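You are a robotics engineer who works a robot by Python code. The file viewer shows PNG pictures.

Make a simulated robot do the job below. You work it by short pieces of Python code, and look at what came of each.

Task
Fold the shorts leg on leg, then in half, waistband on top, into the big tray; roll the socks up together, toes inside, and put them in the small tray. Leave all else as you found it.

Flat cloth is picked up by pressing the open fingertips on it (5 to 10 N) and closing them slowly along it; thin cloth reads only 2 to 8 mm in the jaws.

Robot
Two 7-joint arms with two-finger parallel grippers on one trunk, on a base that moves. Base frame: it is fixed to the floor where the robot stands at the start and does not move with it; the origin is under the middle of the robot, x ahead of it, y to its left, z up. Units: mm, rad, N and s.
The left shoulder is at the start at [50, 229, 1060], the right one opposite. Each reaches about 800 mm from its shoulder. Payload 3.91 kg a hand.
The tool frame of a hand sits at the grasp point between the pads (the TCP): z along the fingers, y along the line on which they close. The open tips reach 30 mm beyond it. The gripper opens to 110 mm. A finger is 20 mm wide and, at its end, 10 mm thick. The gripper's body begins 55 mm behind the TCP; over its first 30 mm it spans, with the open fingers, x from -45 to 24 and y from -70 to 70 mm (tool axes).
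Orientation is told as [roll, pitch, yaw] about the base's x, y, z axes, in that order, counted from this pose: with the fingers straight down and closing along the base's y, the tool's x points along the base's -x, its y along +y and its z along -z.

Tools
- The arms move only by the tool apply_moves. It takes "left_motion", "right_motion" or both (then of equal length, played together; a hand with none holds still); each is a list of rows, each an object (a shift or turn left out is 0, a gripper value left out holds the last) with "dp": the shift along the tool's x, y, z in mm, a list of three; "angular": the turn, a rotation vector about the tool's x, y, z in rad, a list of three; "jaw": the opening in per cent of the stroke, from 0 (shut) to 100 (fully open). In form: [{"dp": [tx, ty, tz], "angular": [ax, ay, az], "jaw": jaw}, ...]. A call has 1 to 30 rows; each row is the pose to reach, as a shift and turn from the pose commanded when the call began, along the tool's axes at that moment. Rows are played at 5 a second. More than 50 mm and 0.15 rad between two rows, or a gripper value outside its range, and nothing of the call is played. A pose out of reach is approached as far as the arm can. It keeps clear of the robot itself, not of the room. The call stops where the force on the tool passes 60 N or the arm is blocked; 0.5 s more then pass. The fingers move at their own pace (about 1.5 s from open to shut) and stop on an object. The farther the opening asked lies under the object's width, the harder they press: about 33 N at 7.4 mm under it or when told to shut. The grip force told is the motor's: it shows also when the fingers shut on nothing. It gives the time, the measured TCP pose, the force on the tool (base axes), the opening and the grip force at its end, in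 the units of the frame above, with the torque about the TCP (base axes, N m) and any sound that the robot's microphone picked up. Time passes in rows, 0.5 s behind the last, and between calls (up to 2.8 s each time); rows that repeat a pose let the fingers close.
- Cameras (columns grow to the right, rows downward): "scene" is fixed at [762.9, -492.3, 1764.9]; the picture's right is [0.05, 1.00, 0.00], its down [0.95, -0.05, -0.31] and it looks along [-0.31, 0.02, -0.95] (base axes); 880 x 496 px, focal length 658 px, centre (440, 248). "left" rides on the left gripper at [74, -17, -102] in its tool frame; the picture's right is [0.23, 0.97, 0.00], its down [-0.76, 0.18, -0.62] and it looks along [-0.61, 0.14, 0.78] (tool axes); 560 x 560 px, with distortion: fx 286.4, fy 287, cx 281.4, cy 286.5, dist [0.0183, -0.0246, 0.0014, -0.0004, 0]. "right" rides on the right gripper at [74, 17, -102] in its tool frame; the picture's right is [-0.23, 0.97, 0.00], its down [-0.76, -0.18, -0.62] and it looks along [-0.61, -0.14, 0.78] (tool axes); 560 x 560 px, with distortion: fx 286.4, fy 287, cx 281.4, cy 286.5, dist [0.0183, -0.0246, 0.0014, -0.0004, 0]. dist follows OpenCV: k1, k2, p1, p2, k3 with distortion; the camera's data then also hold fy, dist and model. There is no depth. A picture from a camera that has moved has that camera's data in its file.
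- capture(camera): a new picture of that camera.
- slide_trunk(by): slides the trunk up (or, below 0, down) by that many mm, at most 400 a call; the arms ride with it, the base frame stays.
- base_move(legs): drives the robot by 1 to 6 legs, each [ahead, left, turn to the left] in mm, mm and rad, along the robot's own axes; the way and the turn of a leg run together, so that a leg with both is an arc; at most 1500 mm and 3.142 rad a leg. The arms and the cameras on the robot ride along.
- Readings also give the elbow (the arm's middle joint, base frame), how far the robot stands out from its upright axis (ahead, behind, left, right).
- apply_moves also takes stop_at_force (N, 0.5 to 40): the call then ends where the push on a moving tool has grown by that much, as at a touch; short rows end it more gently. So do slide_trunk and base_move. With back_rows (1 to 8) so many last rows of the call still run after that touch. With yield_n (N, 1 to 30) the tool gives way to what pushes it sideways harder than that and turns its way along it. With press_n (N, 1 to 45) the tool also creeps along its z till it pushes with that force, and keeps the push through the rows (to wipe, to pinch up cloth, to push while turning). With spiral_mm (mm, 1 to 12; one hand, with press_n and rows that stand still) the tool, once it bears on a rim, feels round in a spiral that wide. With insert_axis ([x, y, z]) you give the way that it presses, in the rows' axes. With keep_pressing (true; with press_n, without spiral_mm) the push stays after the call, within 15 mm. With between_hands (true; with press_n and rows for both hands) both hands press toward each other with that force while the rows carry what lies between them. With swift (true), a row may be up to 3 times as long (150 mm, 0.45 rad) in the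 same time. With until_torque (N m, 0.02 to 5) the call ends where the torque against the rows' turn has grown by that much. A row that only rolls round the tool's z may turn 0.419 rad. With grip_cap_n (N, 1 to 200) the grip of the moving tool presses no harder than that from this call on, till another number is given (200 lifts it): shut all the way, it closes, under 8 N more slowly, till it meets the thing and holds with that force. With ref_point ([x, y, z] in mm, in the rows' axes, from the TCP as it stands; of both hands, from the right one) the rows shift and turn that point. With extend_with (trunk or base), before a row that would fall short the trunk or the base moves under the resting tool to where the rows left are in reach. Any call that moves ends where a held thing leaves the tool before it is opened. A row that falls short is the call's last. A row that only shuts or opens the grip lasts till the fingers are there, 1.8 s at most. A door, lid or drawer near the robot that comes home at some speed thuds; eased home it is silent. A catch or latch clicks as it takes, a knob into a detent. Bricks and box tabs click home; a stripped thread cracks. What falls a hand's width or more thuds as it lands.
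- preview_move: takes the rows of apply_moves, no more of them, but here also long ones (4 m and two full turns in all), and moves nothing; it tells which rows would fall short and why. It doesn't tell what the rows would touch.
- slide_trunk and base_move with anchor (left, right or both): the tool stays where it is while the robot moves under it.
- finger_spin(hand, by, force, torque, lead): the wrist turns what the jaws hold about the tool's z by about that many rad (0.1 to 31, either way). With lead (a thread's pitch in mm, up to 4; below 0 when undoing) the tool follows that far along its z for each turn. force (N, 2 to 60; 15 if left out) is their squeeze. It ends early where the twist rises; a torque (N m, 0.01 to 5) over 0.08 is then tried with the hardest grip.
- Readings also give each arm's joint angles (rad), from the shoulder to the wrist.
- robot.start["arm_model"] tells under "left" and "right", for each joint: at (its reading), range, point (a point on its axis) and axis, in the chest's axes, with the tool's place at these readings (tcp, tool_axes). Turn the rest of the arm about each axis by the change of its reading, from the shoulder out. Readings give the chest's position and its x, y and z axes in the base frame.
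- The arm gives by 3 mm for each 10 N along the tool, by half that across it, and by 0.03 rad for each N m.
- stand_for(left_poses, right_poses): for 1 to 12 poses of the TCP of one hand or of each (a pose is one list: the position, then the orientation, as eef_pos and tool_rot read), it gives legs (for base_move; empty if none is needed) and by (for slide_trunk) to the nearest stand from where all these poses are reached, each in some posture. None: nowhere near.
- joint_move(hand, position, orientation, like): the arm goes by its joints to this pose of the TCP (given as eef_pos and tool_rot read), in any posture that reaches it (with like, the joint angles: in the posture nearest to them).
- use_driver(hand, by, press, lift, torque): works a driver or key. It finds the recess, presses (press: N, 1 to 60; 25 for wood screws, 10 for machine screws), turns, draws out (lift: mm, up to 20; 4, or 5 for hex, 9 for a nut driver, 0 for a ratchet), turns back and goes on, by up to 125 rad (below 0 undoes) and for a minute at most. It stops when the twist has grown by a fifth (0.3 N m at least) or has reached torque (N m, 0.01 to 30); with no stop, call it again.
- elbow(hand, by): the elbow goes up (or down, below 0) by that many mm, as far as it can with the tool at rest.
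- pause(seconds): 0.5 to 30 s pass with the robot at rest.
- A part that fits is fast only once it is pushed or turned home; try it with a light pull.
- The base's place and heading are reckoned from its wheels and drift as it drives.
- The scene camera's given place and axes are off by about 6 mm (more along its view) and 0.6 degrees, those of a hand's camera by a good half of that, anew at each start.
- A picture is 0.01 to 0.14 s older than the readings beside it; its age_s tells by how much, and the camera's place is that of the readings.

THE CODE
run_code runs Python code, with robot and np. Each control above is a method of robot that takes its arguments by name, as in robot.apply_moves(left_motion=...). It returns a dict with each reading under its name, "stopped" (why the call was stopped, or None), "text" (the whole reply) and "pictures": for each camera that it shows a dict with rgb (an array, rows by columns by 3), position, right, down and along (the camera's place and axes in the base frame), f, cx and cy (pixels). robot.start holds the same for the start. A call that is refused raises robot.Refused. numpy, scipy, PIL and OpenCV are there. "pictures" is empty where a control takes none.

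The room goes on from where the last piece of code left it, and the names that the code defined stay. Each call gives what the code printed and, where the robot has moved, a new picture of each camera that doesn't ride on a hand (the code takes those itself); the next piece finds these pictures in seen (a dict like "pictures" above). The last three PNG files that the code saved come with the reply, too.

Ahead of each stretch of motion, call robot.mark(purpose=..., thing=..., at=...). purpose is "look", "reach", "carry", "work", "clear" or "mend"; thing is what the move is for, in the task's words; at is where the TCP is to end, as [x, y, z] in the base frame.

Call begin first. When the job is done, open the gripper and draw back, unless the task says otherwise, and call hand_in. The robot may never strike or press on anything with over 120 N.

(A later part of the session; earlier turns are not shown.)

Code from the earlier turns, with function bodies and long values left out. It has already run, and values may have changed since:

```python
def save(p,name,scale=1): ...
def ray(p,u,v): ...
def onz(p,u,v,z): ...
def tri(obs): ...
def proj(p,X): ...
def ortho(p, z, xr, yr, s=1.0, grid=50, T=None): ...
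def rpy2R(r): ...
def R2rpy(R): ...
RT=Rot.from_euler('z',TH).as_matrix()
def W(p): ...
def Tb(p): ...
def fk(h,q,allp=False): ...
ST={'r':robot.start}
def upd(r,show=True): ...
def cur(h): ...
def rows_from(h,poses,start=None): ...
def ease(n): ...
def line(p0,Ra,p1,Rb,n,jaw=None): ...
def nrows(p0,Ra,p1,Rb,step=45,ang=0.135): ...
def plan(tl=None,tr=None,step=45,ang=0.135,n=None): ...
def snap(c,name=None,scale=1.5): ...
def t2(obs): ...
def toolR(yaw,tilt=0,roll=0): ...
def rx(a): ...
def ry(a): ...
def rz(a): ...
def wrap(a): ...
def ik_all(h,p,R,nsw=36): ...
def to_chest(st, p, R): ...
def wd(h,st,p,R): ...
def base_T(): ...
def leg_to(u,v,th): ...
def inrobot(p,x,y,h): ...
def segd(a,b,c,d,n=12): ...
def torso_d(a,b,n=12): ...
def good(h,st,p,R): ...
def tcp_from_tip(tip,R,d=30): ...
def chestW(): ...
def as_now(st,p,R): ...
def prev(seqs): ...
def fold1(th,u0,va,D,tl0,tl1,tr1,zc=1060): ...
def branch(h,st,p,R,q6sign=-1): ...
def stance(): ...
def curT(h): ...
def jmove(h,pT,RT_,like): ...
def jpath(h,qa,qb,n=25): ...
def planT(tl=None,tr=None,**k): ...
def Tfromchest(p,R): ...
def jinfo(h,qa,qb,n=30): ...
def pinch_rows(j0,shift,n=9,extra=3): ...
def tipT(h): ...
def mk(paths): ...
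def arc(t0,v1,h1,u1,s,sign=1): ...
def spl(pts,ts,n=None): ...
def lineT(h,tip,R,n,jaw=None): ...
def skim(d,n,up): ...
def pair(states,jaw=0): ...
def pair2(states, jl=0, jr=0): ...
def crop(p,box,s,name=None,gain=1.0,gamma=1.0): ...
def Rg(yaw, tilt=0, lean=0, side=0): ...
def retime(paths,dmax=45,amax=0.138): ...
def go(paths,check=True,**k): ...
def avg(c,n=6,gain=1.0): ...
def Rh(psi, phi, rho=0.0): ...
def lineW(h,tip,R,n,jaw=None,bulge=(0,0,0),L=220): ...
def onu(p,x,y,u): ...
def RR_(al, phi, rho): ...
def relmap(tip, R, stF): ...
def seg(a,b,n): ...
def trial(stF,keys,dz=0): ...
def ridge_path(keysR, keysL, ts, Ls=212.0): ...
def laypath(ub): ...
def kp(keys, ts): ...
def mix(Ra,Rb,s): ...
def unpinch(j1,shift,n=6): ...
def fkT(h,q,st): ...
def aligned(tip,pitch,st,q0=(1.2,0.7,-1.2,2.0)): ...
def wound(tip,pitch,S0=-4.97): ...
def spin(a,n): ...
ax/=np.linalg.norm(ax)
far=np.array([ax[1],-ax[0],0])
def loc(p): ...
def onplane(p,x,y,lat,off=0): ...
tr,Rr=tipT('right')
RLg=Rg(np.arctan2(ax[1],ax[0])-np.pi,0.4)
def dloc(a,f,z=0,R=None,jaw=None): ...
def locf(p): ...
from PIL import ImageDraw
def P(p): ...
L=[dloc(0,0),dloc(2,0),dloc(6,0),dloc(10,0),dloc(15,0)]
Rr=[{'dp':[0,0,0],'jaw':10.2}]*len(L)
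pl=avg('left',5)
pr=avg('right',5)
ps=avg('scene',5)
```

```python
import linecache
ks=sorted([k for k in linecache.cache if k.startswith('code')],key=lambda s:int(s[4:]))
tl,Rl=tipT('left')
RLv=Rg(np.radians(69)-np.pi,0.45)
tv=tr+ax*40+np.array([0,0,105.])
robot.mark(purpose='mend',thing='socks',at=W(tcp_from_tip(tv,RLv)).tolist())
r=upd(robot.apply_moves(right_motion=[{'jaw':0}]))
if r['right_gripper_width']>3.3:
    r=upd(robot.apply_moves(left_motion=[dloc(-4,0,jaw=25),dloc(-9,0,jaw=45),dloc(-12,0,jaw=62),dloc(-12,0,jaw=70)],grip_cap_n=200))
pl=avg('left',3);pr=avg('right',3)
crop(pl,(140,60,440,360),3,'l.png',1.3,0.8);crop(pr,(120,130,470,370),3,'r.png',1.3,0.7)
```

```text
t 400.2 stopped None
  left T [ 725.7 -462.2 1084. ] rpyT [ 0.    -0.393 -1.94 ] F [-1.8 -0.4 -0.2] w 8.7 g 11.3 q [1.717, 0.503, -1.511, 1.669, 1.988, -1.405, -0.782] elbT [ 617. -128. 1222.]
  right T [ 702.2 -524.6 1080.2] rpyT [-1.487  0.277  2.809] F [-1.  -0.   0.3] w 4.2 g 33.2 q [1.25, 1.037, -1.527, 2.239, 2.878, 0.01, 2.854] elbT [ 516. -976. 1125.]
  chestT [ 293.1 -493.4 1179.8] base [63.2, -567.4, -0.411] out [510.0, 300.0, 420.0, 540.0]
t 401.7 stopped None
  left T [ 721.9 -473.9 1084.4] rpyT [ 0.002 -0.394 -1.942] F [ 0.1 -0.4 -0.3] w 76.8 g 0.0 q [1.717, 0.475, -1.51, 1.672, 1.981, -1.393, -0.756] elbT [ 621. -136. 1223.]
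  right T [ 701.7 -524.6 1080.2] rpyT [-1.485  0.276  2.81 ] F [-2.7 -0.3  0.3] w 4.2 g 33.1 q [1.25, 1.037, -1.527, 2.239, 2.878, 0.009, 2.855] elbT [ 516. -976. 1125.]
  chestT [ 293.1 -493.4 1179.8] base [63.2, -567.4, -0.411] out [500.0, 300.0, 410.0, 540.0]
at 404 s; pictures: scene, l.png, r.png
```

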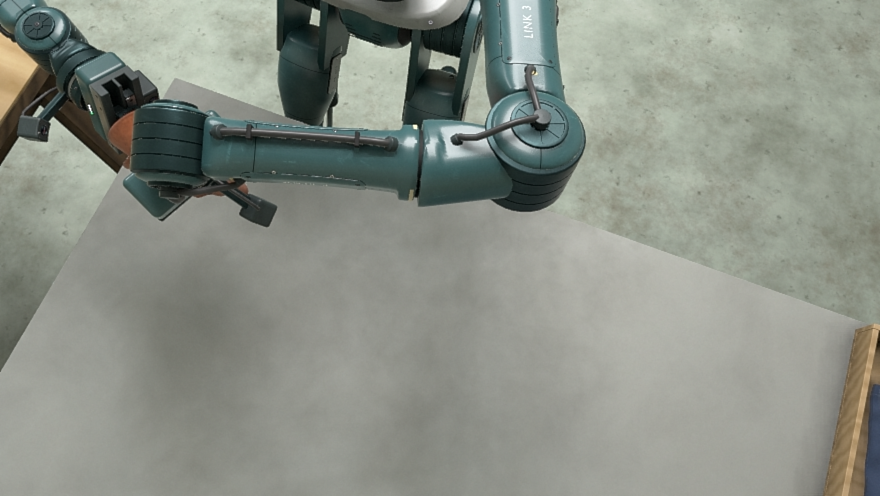

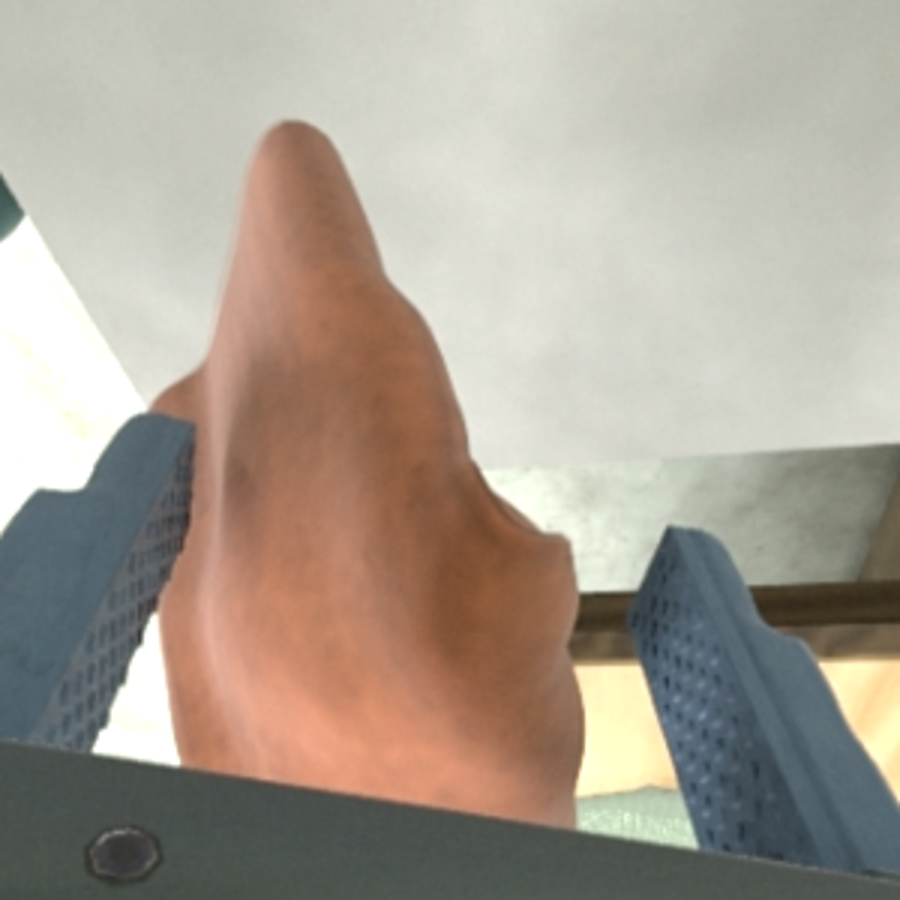

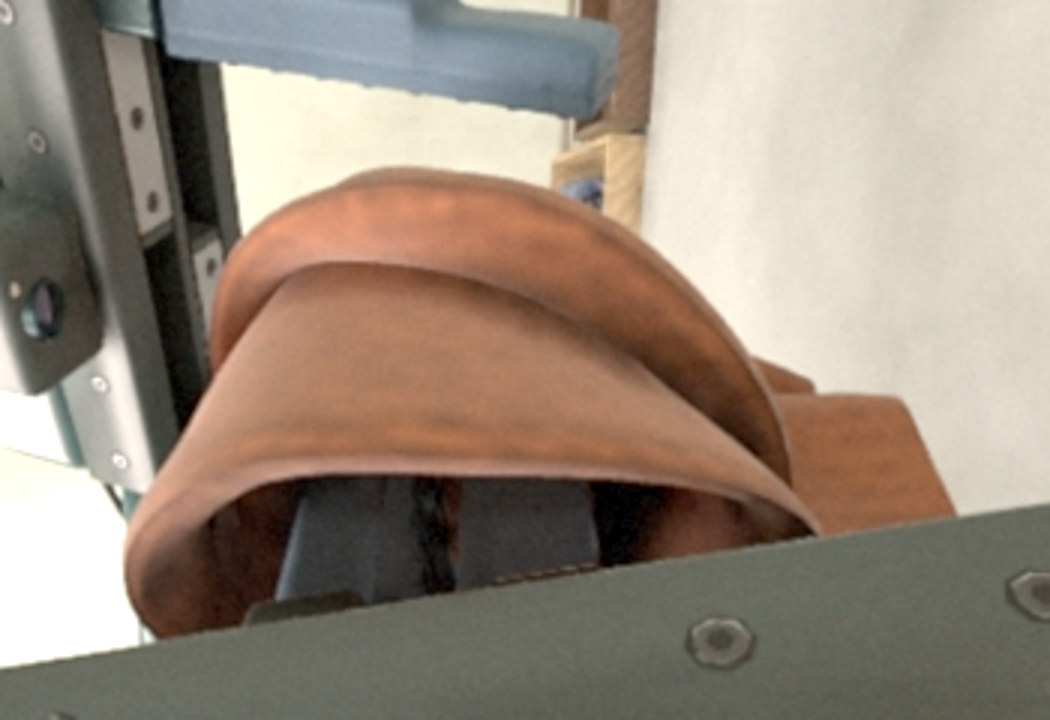

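```python
tl,Rl=tipT('left')
keys=kp([(tl,Rl,70),(tl-55*Rl[:,2],Rl,72),(tv,RLv,60)],[0,3,7])
Lrows=mk({'left':keys})['left_motion'];print(len(Lrows))
n0=4;n=14
Rrows=[{'angular':[0,0,0]}]*n0+[{'angular':[0,0,-5.4*(i+1)/n]} for i in range(n)]
Lrows=Lrows+[Lrows[-1]]*(len(Rrows)-len(Lrows))
pv=robot.preview_move(left_motion=Lrows,right_motion=Rrows)['text'];print(pv)
if 'every row' in pv:
    r=upd(robot.apply_moves(left_motion=Lrows,right_motion=Rrows))
pl=avg('left',2);pr=avg('right',2)
crop(pl,(140,20,440,320),3,'l.png',1.3,0.8);save(pr,'r.png',1.5)
```

```text
7
every row is in reach
t 407.7 stopped None
  left T [ 733.3 -449.2 1209.7] rpyT [ 0.002 -0.447 -1.937] F [ 0.5 -0.4  0. ] w 65.5 g 0.0 q [1.894, 0.469, -1.388, 1.466, 2.176, -1.618, -0.812] elbT [ 608. -138. 1274.]
  right T [ 701.8 -524.7 1079.7] rpyT [-1.477 -0.597  2.733] F [-2.6 -0.1  0.1] w 4.2 g 32.4 q [1.234, 1.037, -1.513, 2.238, 0.016, -0.005, 0.304] elbT [ 515. -976. 1123.]
  chestT [ 293.4 -493.3 1179.8] base [63.2, -567.4, -0.411] out [520.0, 300.0, 420.0, 540.0]
at 411 s; pictures: scene, l.png, r.png
```

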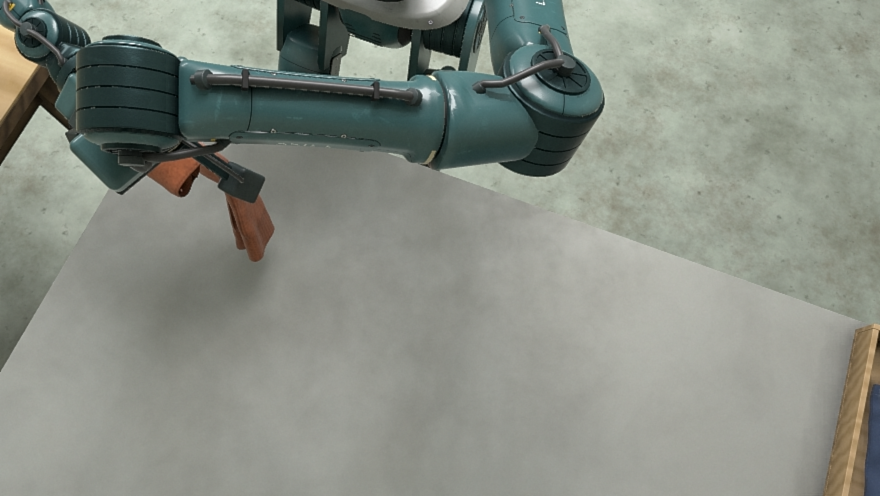

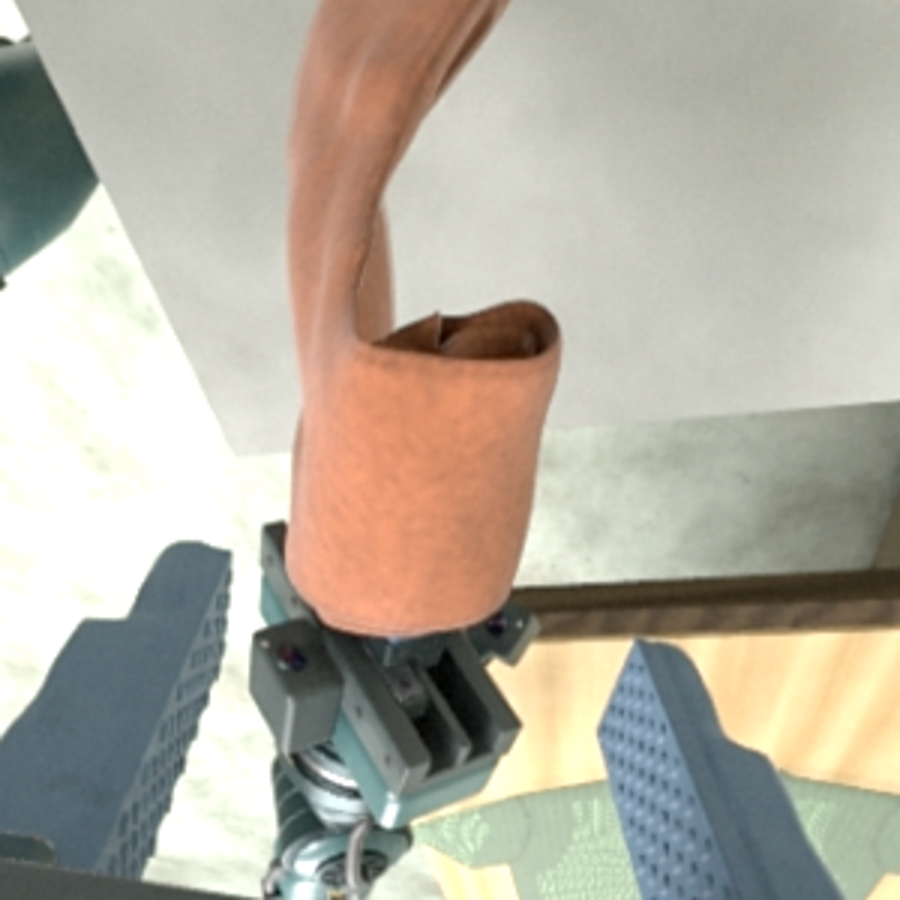

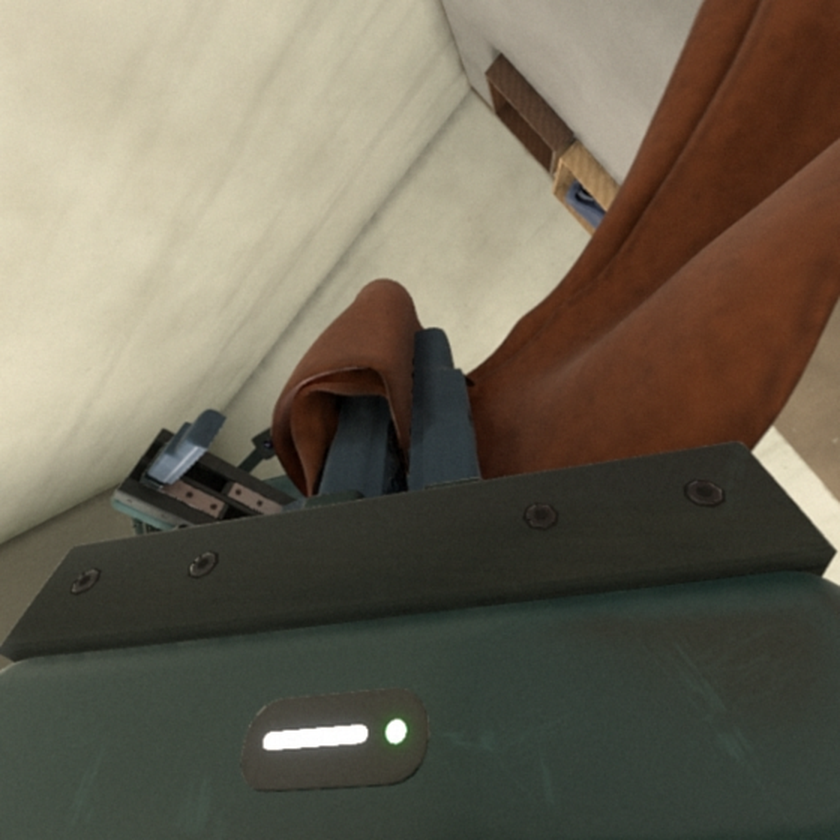

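```python
rows=spin(-5.28,13)
pv=robot.preview_move(right_motion=rows)['text'];print(pv)
if 'every row' in pv:
    r=upd(robot.apply_moves(right_motion=rows))
pl=avg('left',2);pr=avg('right',2)
save(pl,'l.png',2);save(pr,'r.png',1.5)
print(tipT('right'))
```

```text
every row is in reach
t 418.0 stopped None
  left T [ 733.1 -449.4 1209.7] rpyT [ 0.002 -0.447 -1.937] F [ 0.3 -0.4  0.1] w 65.5 g 0.0 q [1.894, 0.468, -1.388, 1.464, 2.178, -1.62, -0.812] elbT [ 608. -138. 1274.]
  right T [ 701.4 -525.2 1079.4] rpyT [ 0.431 -1.485  0.78 ] F [-2.7 -0.4  0. ] w 4.2 g 33.3 q [1.218, 1.038, -1.497, 2.241, -2.499, 0.01, -2.459] elbT [ 514. -977. 1121.]
  chestT [ 293.2 -493.3 1179.3] base [63.2, -567.4, -0.411] out [520.0, 300.0, 420.0, 540.0]
(array([ 711.88075885, -497.15761927, 1077.06436438]), array([[-0.06092799, -0.93482324,  0.34984753],
       [-0.06025568,  0.35330422,  0.93356595],
       [-0.99632175,  0.03579999, -0.07785452]]))
at 419 s; pictures: scene, l.png, r.png
```

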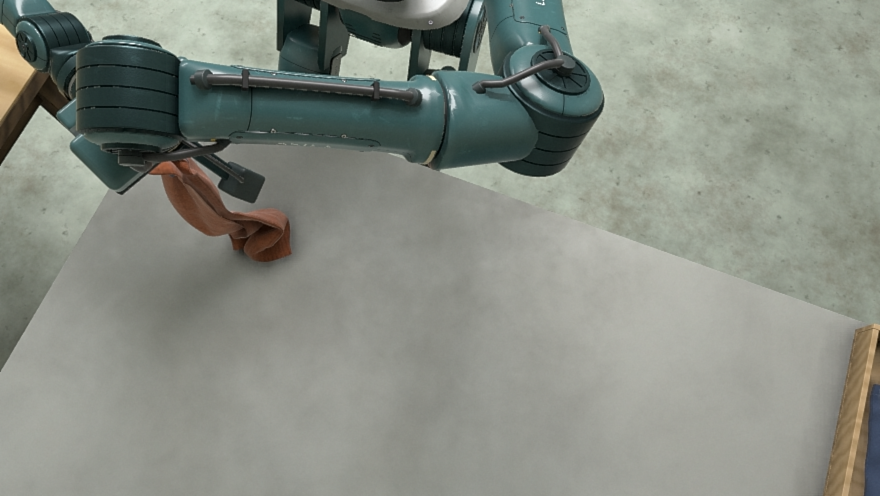

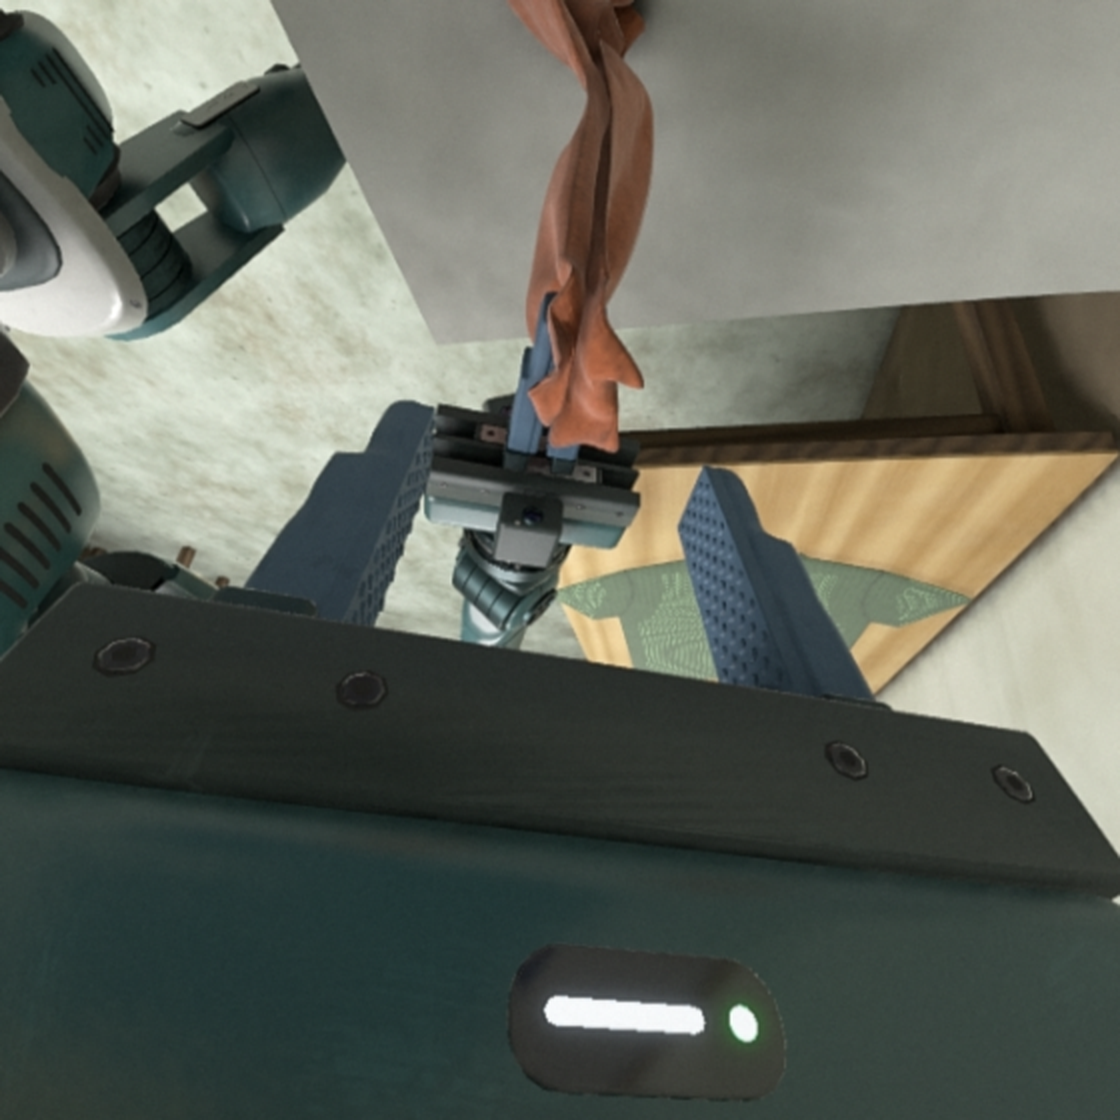

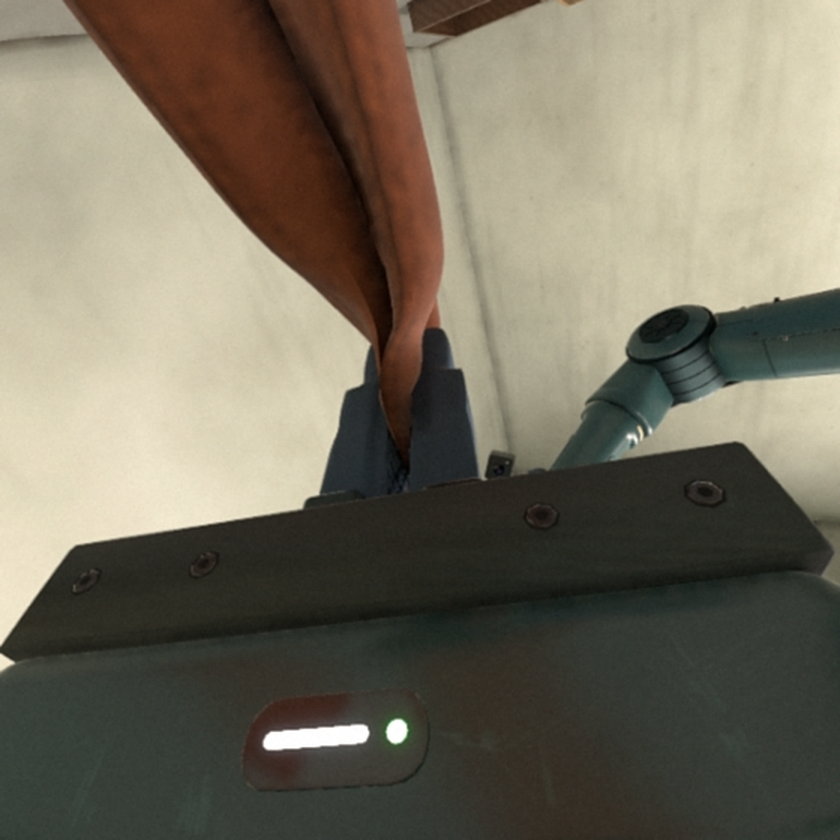

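```python
pl=avg('left',6);pr=avg('right',6);ps=avg('scene',6)
tr2,RR=tipT('right')
im=crop(pl,(225,105,355,255),7,None,1.4,0.8);d=ImageDraw.Draw(im)
def P(p): 
    q=proj(pl,W(p));return ((q[0]-225+.5)*7,(q[1]-105+.5)*7)
for s in(1,-1):
    c=[tr2+RR@np.array([x,s*y,a]) for x,y,a in((-10,2.1,0),(-10,12.1,0),(-10,12.1,-60),(-10,2.1,-60),(-10,2.1,0))]
    d.line([P(x) for x in c],fill='yellow',width=1)
for a in(-60,-40,-20,0,20,40):
    for z,col in((10,'cyan'),(30,'lime'),(50,'red')):
        x,y=P(tr2+a*ax+np.array([0,0,z]));d.ellipse([x-3,y-3,x+3,y+3],fill=col);d.text((x+5,y-5),str(a),fill=col)
im.save('l.png')
crop(ps,(120,120,320,280),5,'s.png',1.4,0.8)
crop(pr,(150,120,380,350),4,'r.png',1.5,0.7)
```

```text
at 419 s; pictures: l.png, s.png, r.png
```

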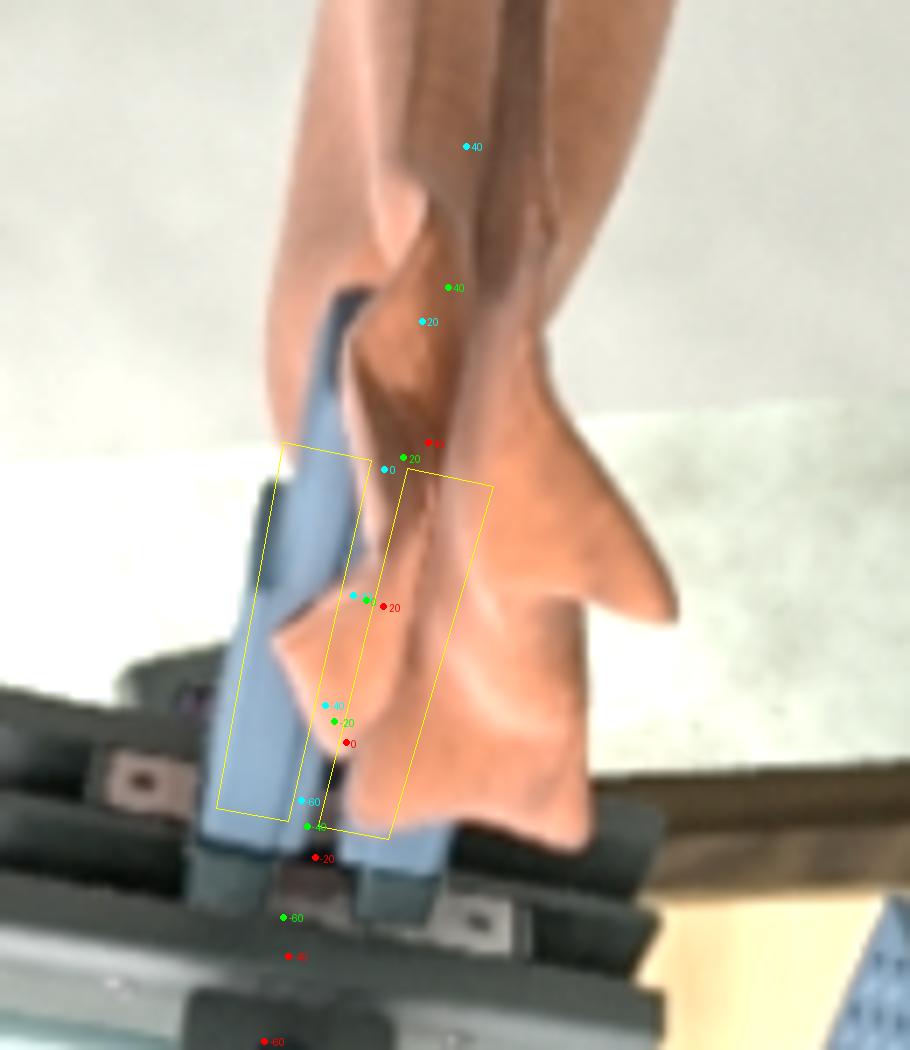

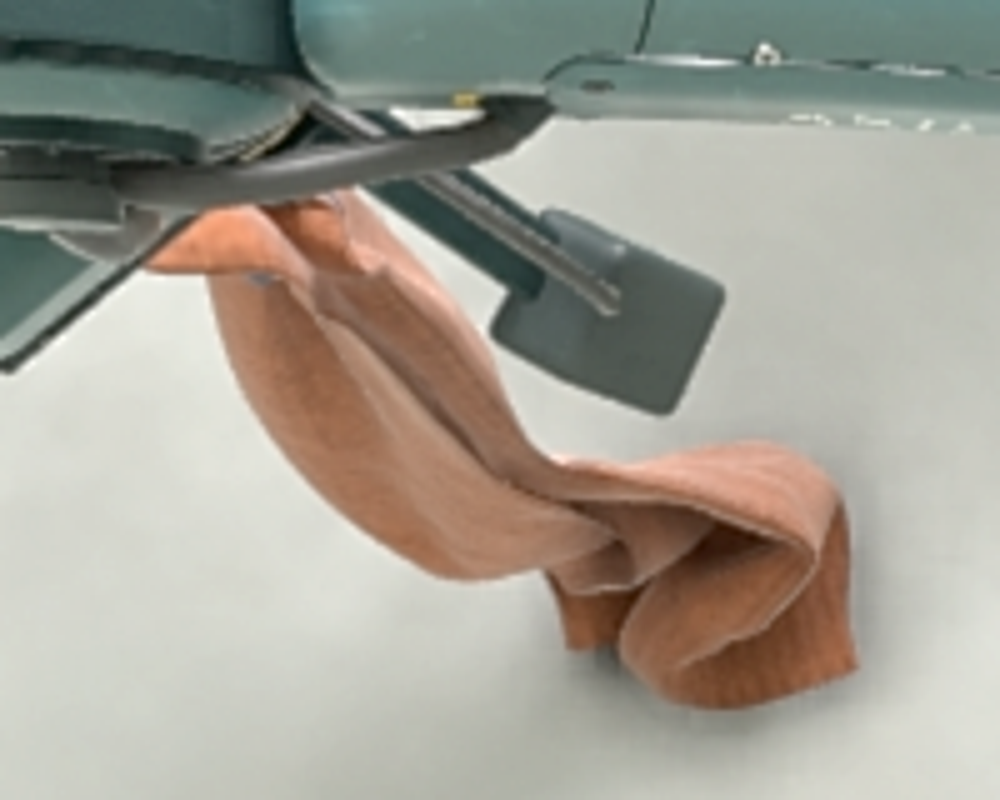

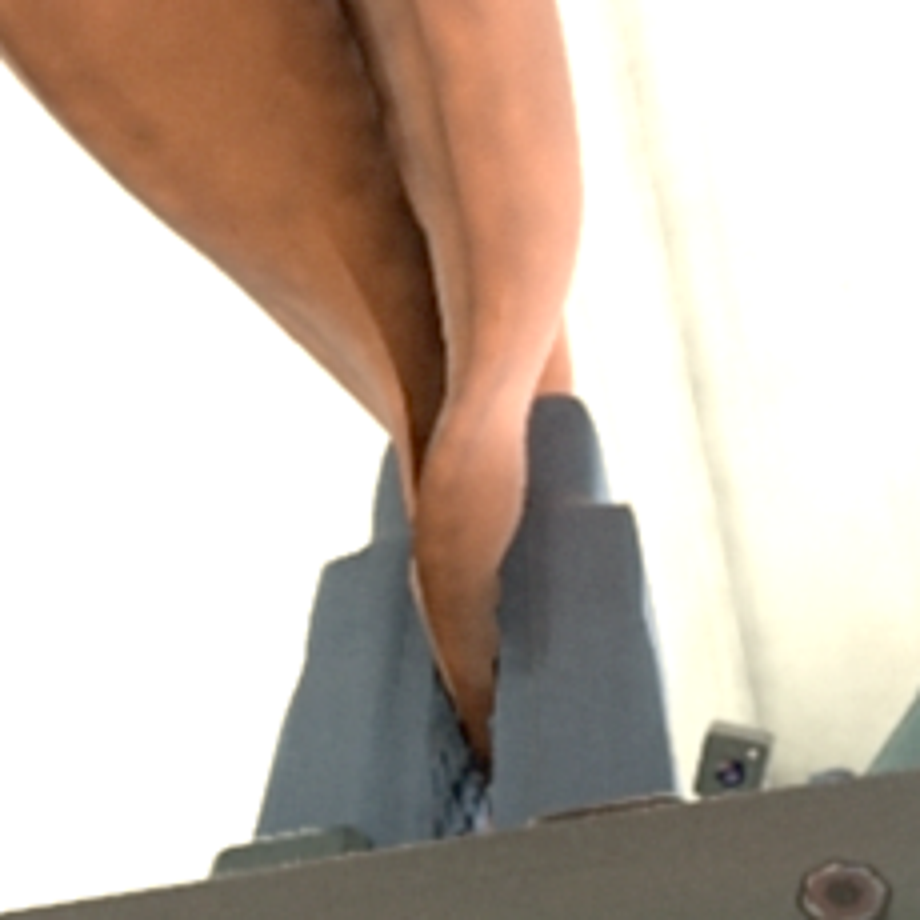

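```python
pl_a=pl
tl,Rl=tipT('left')
tp=tr2+ax*(-12)+far*1+np.array([0,0,20.])
robot.mark(purpose='mend',thing='socks',at=W(tcp_from_tip(tp,RLg)).tolist())
r=go({'left':kp([(tl,Rl,60),(tp-55*RLg[:,2]+ax*3,RLg,68),(tp-22*RLg[:,2],RLg,68)],[0,2,4])})
print(locf(tipT('left')[0]))
pl=avg('left',5);pr=avg('right',3)
im=crop(pl,(180,120,420,330),4,None,1.4,0.8);d=ImageDraw.Draw(im)
def P(p): 
    q=proj(pl,W(p));return ((q[0]-180+.5)*4,(q[1]-120+.5)*4)
for s in(1,-1):
    c=[tr2+RR@np.array([x,s*y,a]) for x,y,a in((-10,2.1,0),(-10,12.1,0),(-10,12.1,-60),(-10,2.1,-60),(-10,2.1,0))]
    d.line([P(x) for x in c],fill='yellow',width=1)
im.save('l.png');crop(pr,(150,120,450,380),3,'r.png',1.5,0.7)
```

```text
t 420.1 stopped None
  left T [ 716.4 -490.3 1144.6] rpyT [-0.005 -0.405 -1.934] F [ 0.4 -0.   0.1] w 74.5 g 0.1 q [1.822, 0.414, -1.463, 1.595, 2.08, -1.468, -0.716] elbT [ 621. -154. 1255.]
  right T [ 701.4 -525.  1079.6] rpyT [ 0.511 -1.482  0.702] F [-2.4 -0.3  0.1] w 4.2 g 32.6 q [1.213, 1.038, -1.496, 2.239, -2.498, 0.009, -2.457] elbT [ 514. -976. 1121.]
  chestT [ 293.3 -493.5 1180.7] base [63.2, -567.4, -0.411] out [500.0, 300.0, 400.0, 540.0]
[-3.8  1.7 40. ]
at 420 s; pictures: scene, l.png, r.png
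```

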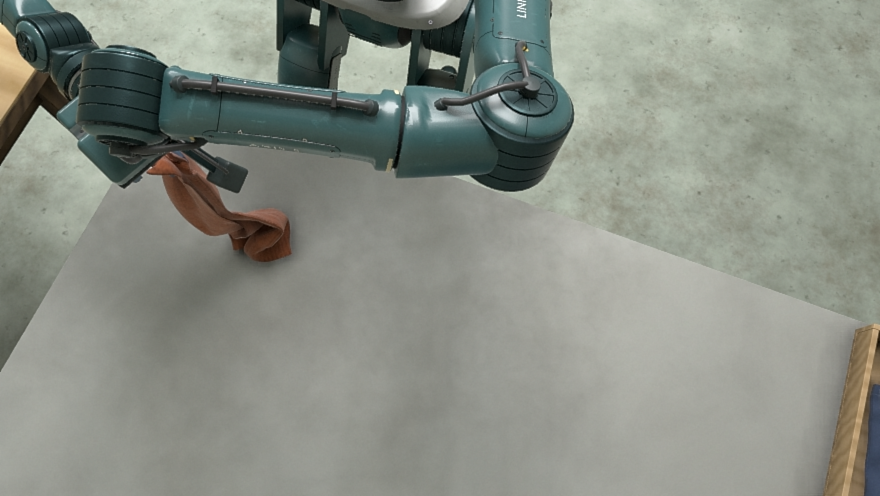

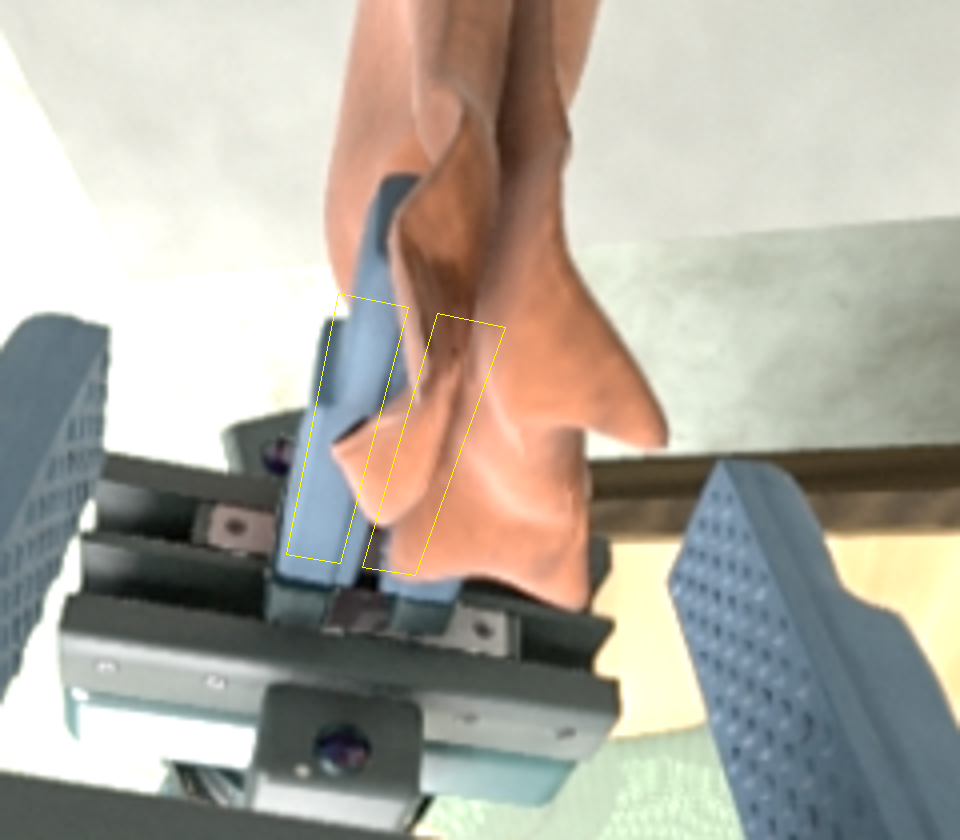

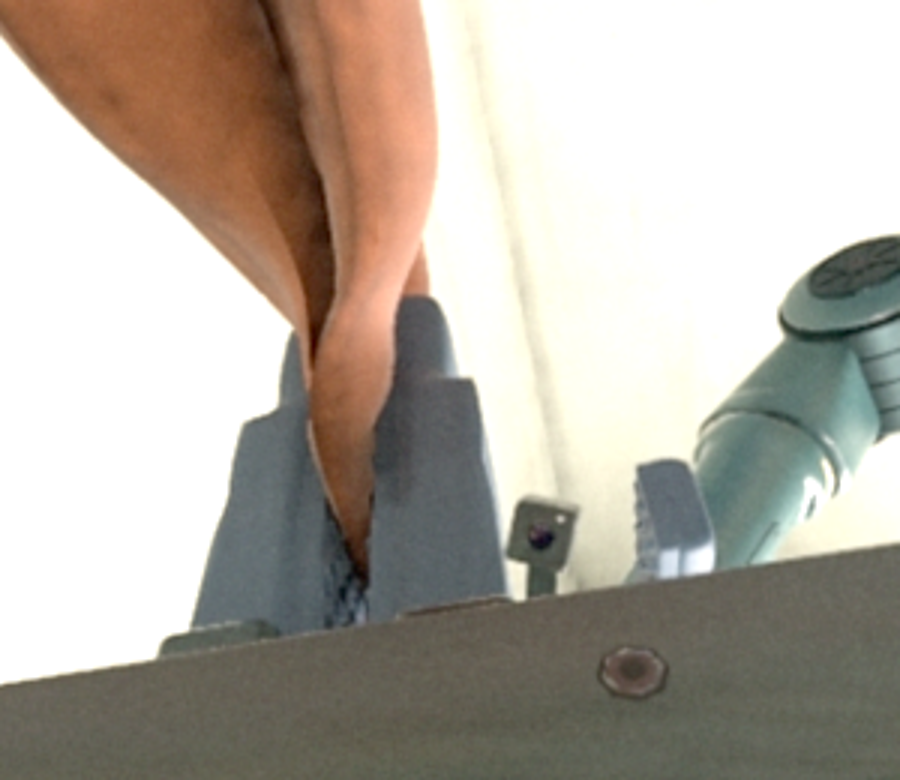

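```python
def tri(pa,xa,pb,xb):
    oa,da=ray(pa,*xa);ob,db=ray(pb,*xb);da=da/np.linalg.norm(da);db=db/np.linalg.norm(db)
    s=np.linalg.lstsq(np.c_[da,-db],ob-oa,rcond=None)[0];A=oa+da*s[0];B=ob+db*s[1]
    return Tb((A+B)/2),np.linalg.norm(A-B)
A={'near corner':((275,635),(333,447)),'near rear':((335,755),(380,524)),'far corner':((675,620),(665,443)),'far rear corner':((585,847),(580,608)),'far notch':((585,598),(585,428)),'near front':((428,190),(463,97)),'finger step':((268,482),(326,321)),'finger bottom tip':((340,288),(388,176)),'finger base':((203,838),(277,577)),'screw':((142,780),(236,526))}
for k,(a,b) in A.items():
    X,e=tri(pl_a,(a[0]/7+225-.5,a[1]/7+105-.5),pl,(b[0]/4+180-.5,b[1]/4+120-.5));print(k,locf(X),round(e,1))
```

```text
near corner [-8.8 -8.7 29.4] 0.4
near rear [-36.6   2.2  20.6] 0.6
far corner [11.1 31.7 33.8] 0.2
far rear corner [-20.3  31.6  40. ] 0.4
far notch [ 9.1 22.  32. ] 0.5
near front [33.  -2.3  8.3] 0.7
finger step [-10.3 -12.6   5.1] 0.1
finger bottom tip [37.7 -9.7 30.9] 0.3
finger base [-61.1 -12.4  19. ] 0.3
screw [-75.1 -22.2   0.2] 0.9
at 420 s; pictures: none, as the robot has not moved
```

```python
tl,Rl=tipT('left');t_r,RR=tipT('right');w=ST['r']['left_gripper_width']
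w=74.8
im=crop(pr,(230,190,410,340),6,None,1.3,0.7);d=ImageDraw.Draw(im)
def P(p): 
    q=proj(pr,W(p));return ((q[0]-230+.5)*6,(q[1]-190+.5)*6)
for s in(1,-1):
    d.line([P(t_r+RR@np.array([x,s*y,0])) for x,y in((-10,2.1),(-10,12.1),(10,12.1),(10,2.1),(-10,2.1))],fill='yellow')
    d.line([P(tl+Rl@np.array([x,s*(w/2+y),0])) for x,y in((-10,0),(-10,10),(10,10),(10,0),(-10,0))],fill='lime')
x,y=P(Tb(np.array(pl['position'])));d.ellipse([x-4,y-4,x+4,y+4],fill='red')
im.save('r.png')
```

```text
at 420 s; pictures: r.png
```

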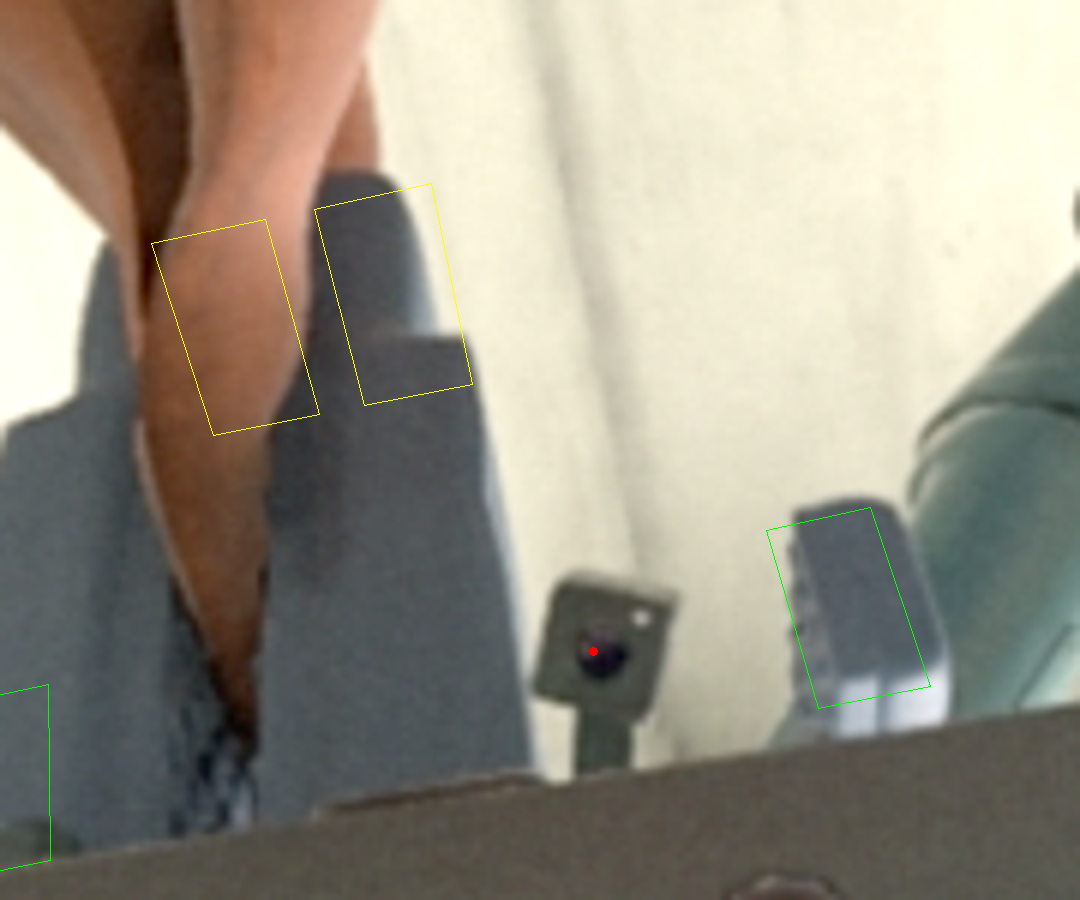

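```python
tl,Rl=tipT('left')
tp=tr2+ax*(-10)+far*3+np.array([0,0,18.])
rows=[(tl+(tp-tl)*0.55+far*2,RLg,68),(tp+far*2,RLg,64),(tp+far*1,RLg,50),(tp,RLg,35),(tp,RLg,20),(tp,RLg,5),(tp,RLg,0),(tp,RLg,0),(tp,RLg,0)]
r=go({'left':rows})
print(locf(tipT('left')[0]))
pl=avg('left',3);pr=avg('right',3)
crop(pl,(180,120,420,330),4,'l.png',1.4,0.8);crop(pr,(150,120,450,380),3,'r.png',1.5,0.7)
```

```text
t 423.7 stopped None
  left T [ 716.4 -496.2 1123.5] rpyT [ 0.007 -0.4   -1.935] F [ 3.3 -1.7 -0.1] w 4.8 g 33.2 q [1.787, 0.41, -1.48, 1.625, 2.033, -1.424, -0.702] elbT [ 624. -155. 1245.]
  right T [ 700.1 -523.9 1079.9] rpyT [ 0.494 -1.483  0.723] F [-5.8  1.   0.2] w 4.2 g 32.4 q [1.216, 1.037, -1.497, 2.241, -2.499, 0.007, -2.457] elbT [ 514. -976. 1121.]
  chestT [ 293.2 -493.4 1180.7] base [63.2, -567.4, -0.411] out [500.0, 300.0, 390.0, 540.0]
[-9.1  4.1 18.8]
at 428 s; pictures: scene, l.png, r.png
```

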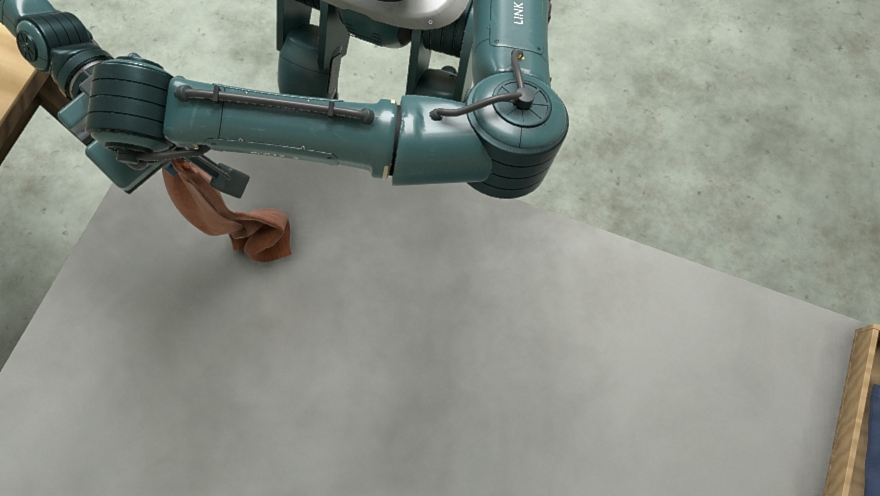

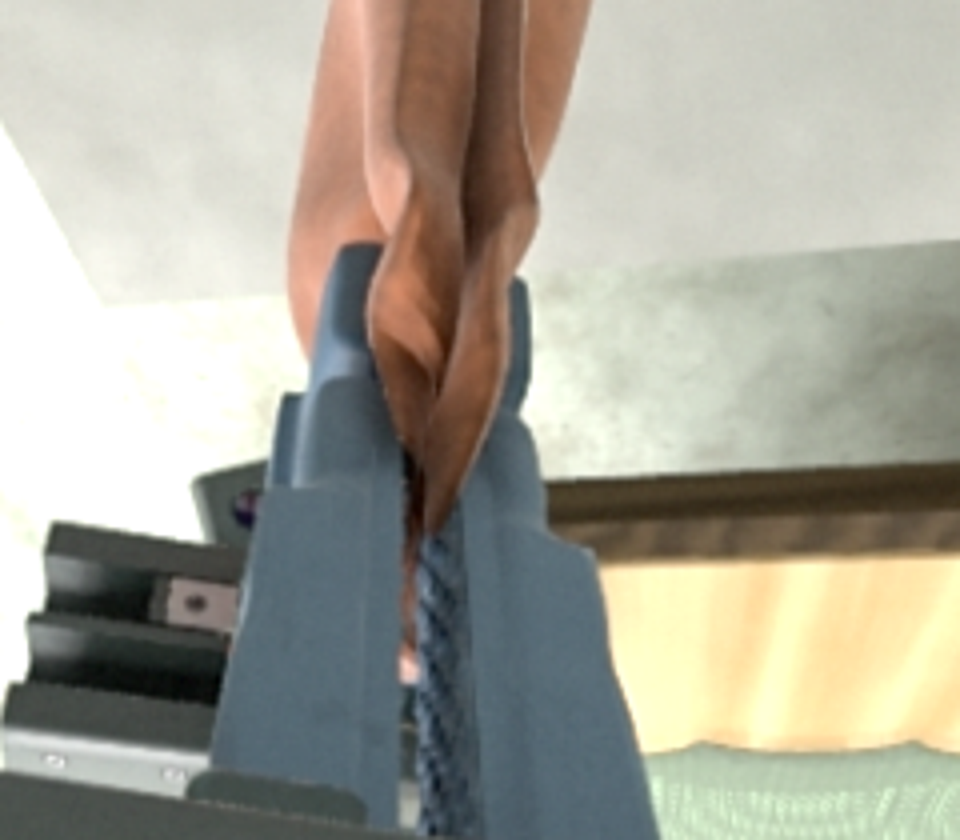

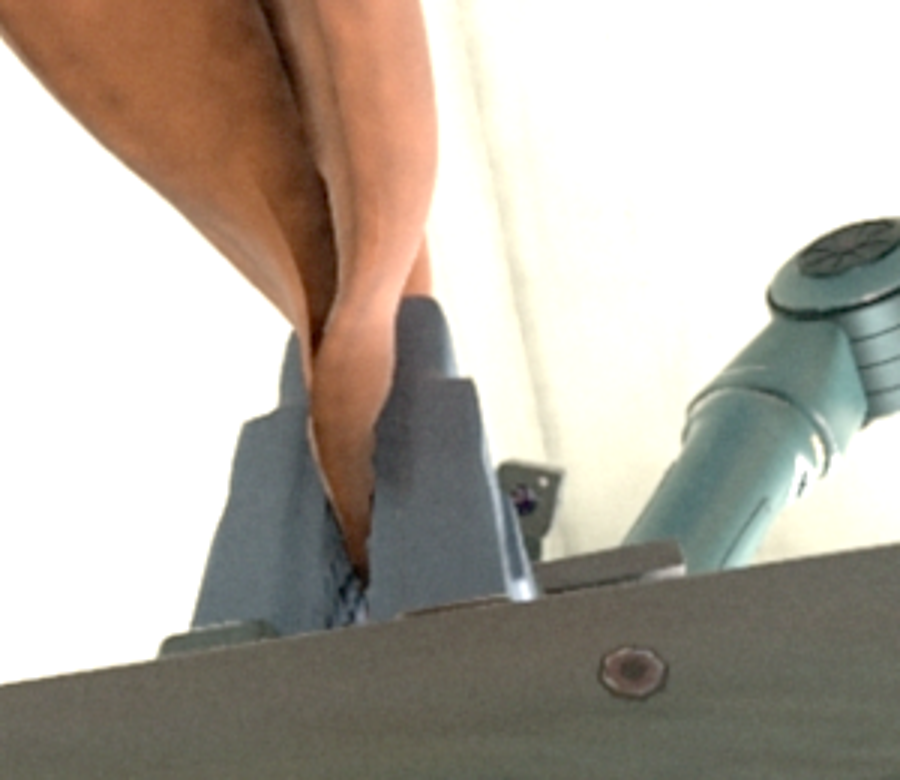

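```python
t_r,RR=tipT('right')
def ontool(p,x,y,axis,val,t,R):
    o,d=ray(p,x,y);o=R.T@(Tb(o)-t);d=R.T@(RT.T@d);return (o+d*(val-o[axis])/d[axis]).round(1)
for nm,(x,y) in (('rear edge low',(362,580)),('far sock rear',(315,440)),('near sock',(340,480))):
    print(nm,[ontool(pr,x/3+150,y/3+120,0,v,t_r,RR).tolist() for v in (10,0,-10)])
for nm,(x,y) in (('near front',(408,185)),('far front',(535,205)),('near front low',(368,130))):
    print(nm,[locf(Tb(onz(pl,x/4+180,y/4+120,tr2[2]+z))).tolist() for z in (10,0,-10,-20)])
```

```text
rear edge low [[10.0, -1.6, -63.5], [0.0, -4.5, -52.7], [-10.0, -7.4, -41.9]]
far sock rear [[10.0, -9.3, -33.8], [0.0, -13.4, -18.4], [-10.0, -17.5, -3.0]]
near sock [[10.0, -5.1, -44.2], [0.0, -8.6, -30.4], [-10.0, -12.1, -16.6]]
near front [[31.8, -5.0, 10.0], [23.9, -4.2, 0.0], [16.0, -3.3, -10.0], [8.1, -2.4, -20.0]]
far front [[33.1, 8.3, 10.0], [25.3, 10.5, 0.0], [17.5, 12.7, -10.0], [9.8, 14.9, -20.0]]
near front low [[36.9, -10.2, 10.0], [29.5, -9.9, 0.0], [22.1, -9.5, -10.0], [14.8, -9.1, -20.0]]
at 428 s; pictures: none, as the robot has not moved
```

```python
zr=RR[:,2]
def dl_(v): return [float(x) for x in RLg.T@v]
robot.mark(purpose='mend',thing='socks',at=W(tcp_from_tip(tipT('left')[0]+26*zr,RLg)).tolist())
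sh=[0,0,5,14,22,26]
L=[{'dp':dl_(s*zr+far*2.0+np.array([0,0,1.0]))} for s in sh]
Rr=[{'dp':[0,0,0],'jaw':20}]*len(L)
r=upd(robot.apply_moves(left_motion=L,right_motion=Rr))
pl=avg('left',2);pr=avg('right',2)
crop(pl,(180,120,420,330),4,'l0.png',1.4,0.8);crop(pr,(150,120,450,380),3,'r0.png',1.5,0.7)
print(locf(tipT('left')[0]))
```

```text
t 430.6 stopped None
  left T [ 725.8 -472.3 1121.4] rpyT [ 0.002 -0.4   -1.935] F [-0.1 -0.4 -0.2] w 4.8 g 32.8 q [1.791, 0.463, -1.492, 1.618, 2.053, -1.445, -0.763] elbT [ 618. -139. 1243.]
  right T [ 701.5 -524.4 1080. ] rpyT [ 0.494 -1.483  0.723] F [-2.7 -0.7  0.1] w 22.3 g 0.0 q [1.229, 1.037, -1.508, 2.238, -2.496, 0.003, -2.456] elbT [ 515. -976. 1122.]
  chestT [ 293.3 -493.4 1179.5] base [63.2, -567.4, -0.411] out [510.0, 300.0, 410.0, 540.0]
[16.5  4.3 16.7]
at 431 s; pictures: scene, l0.png, r0.png
```

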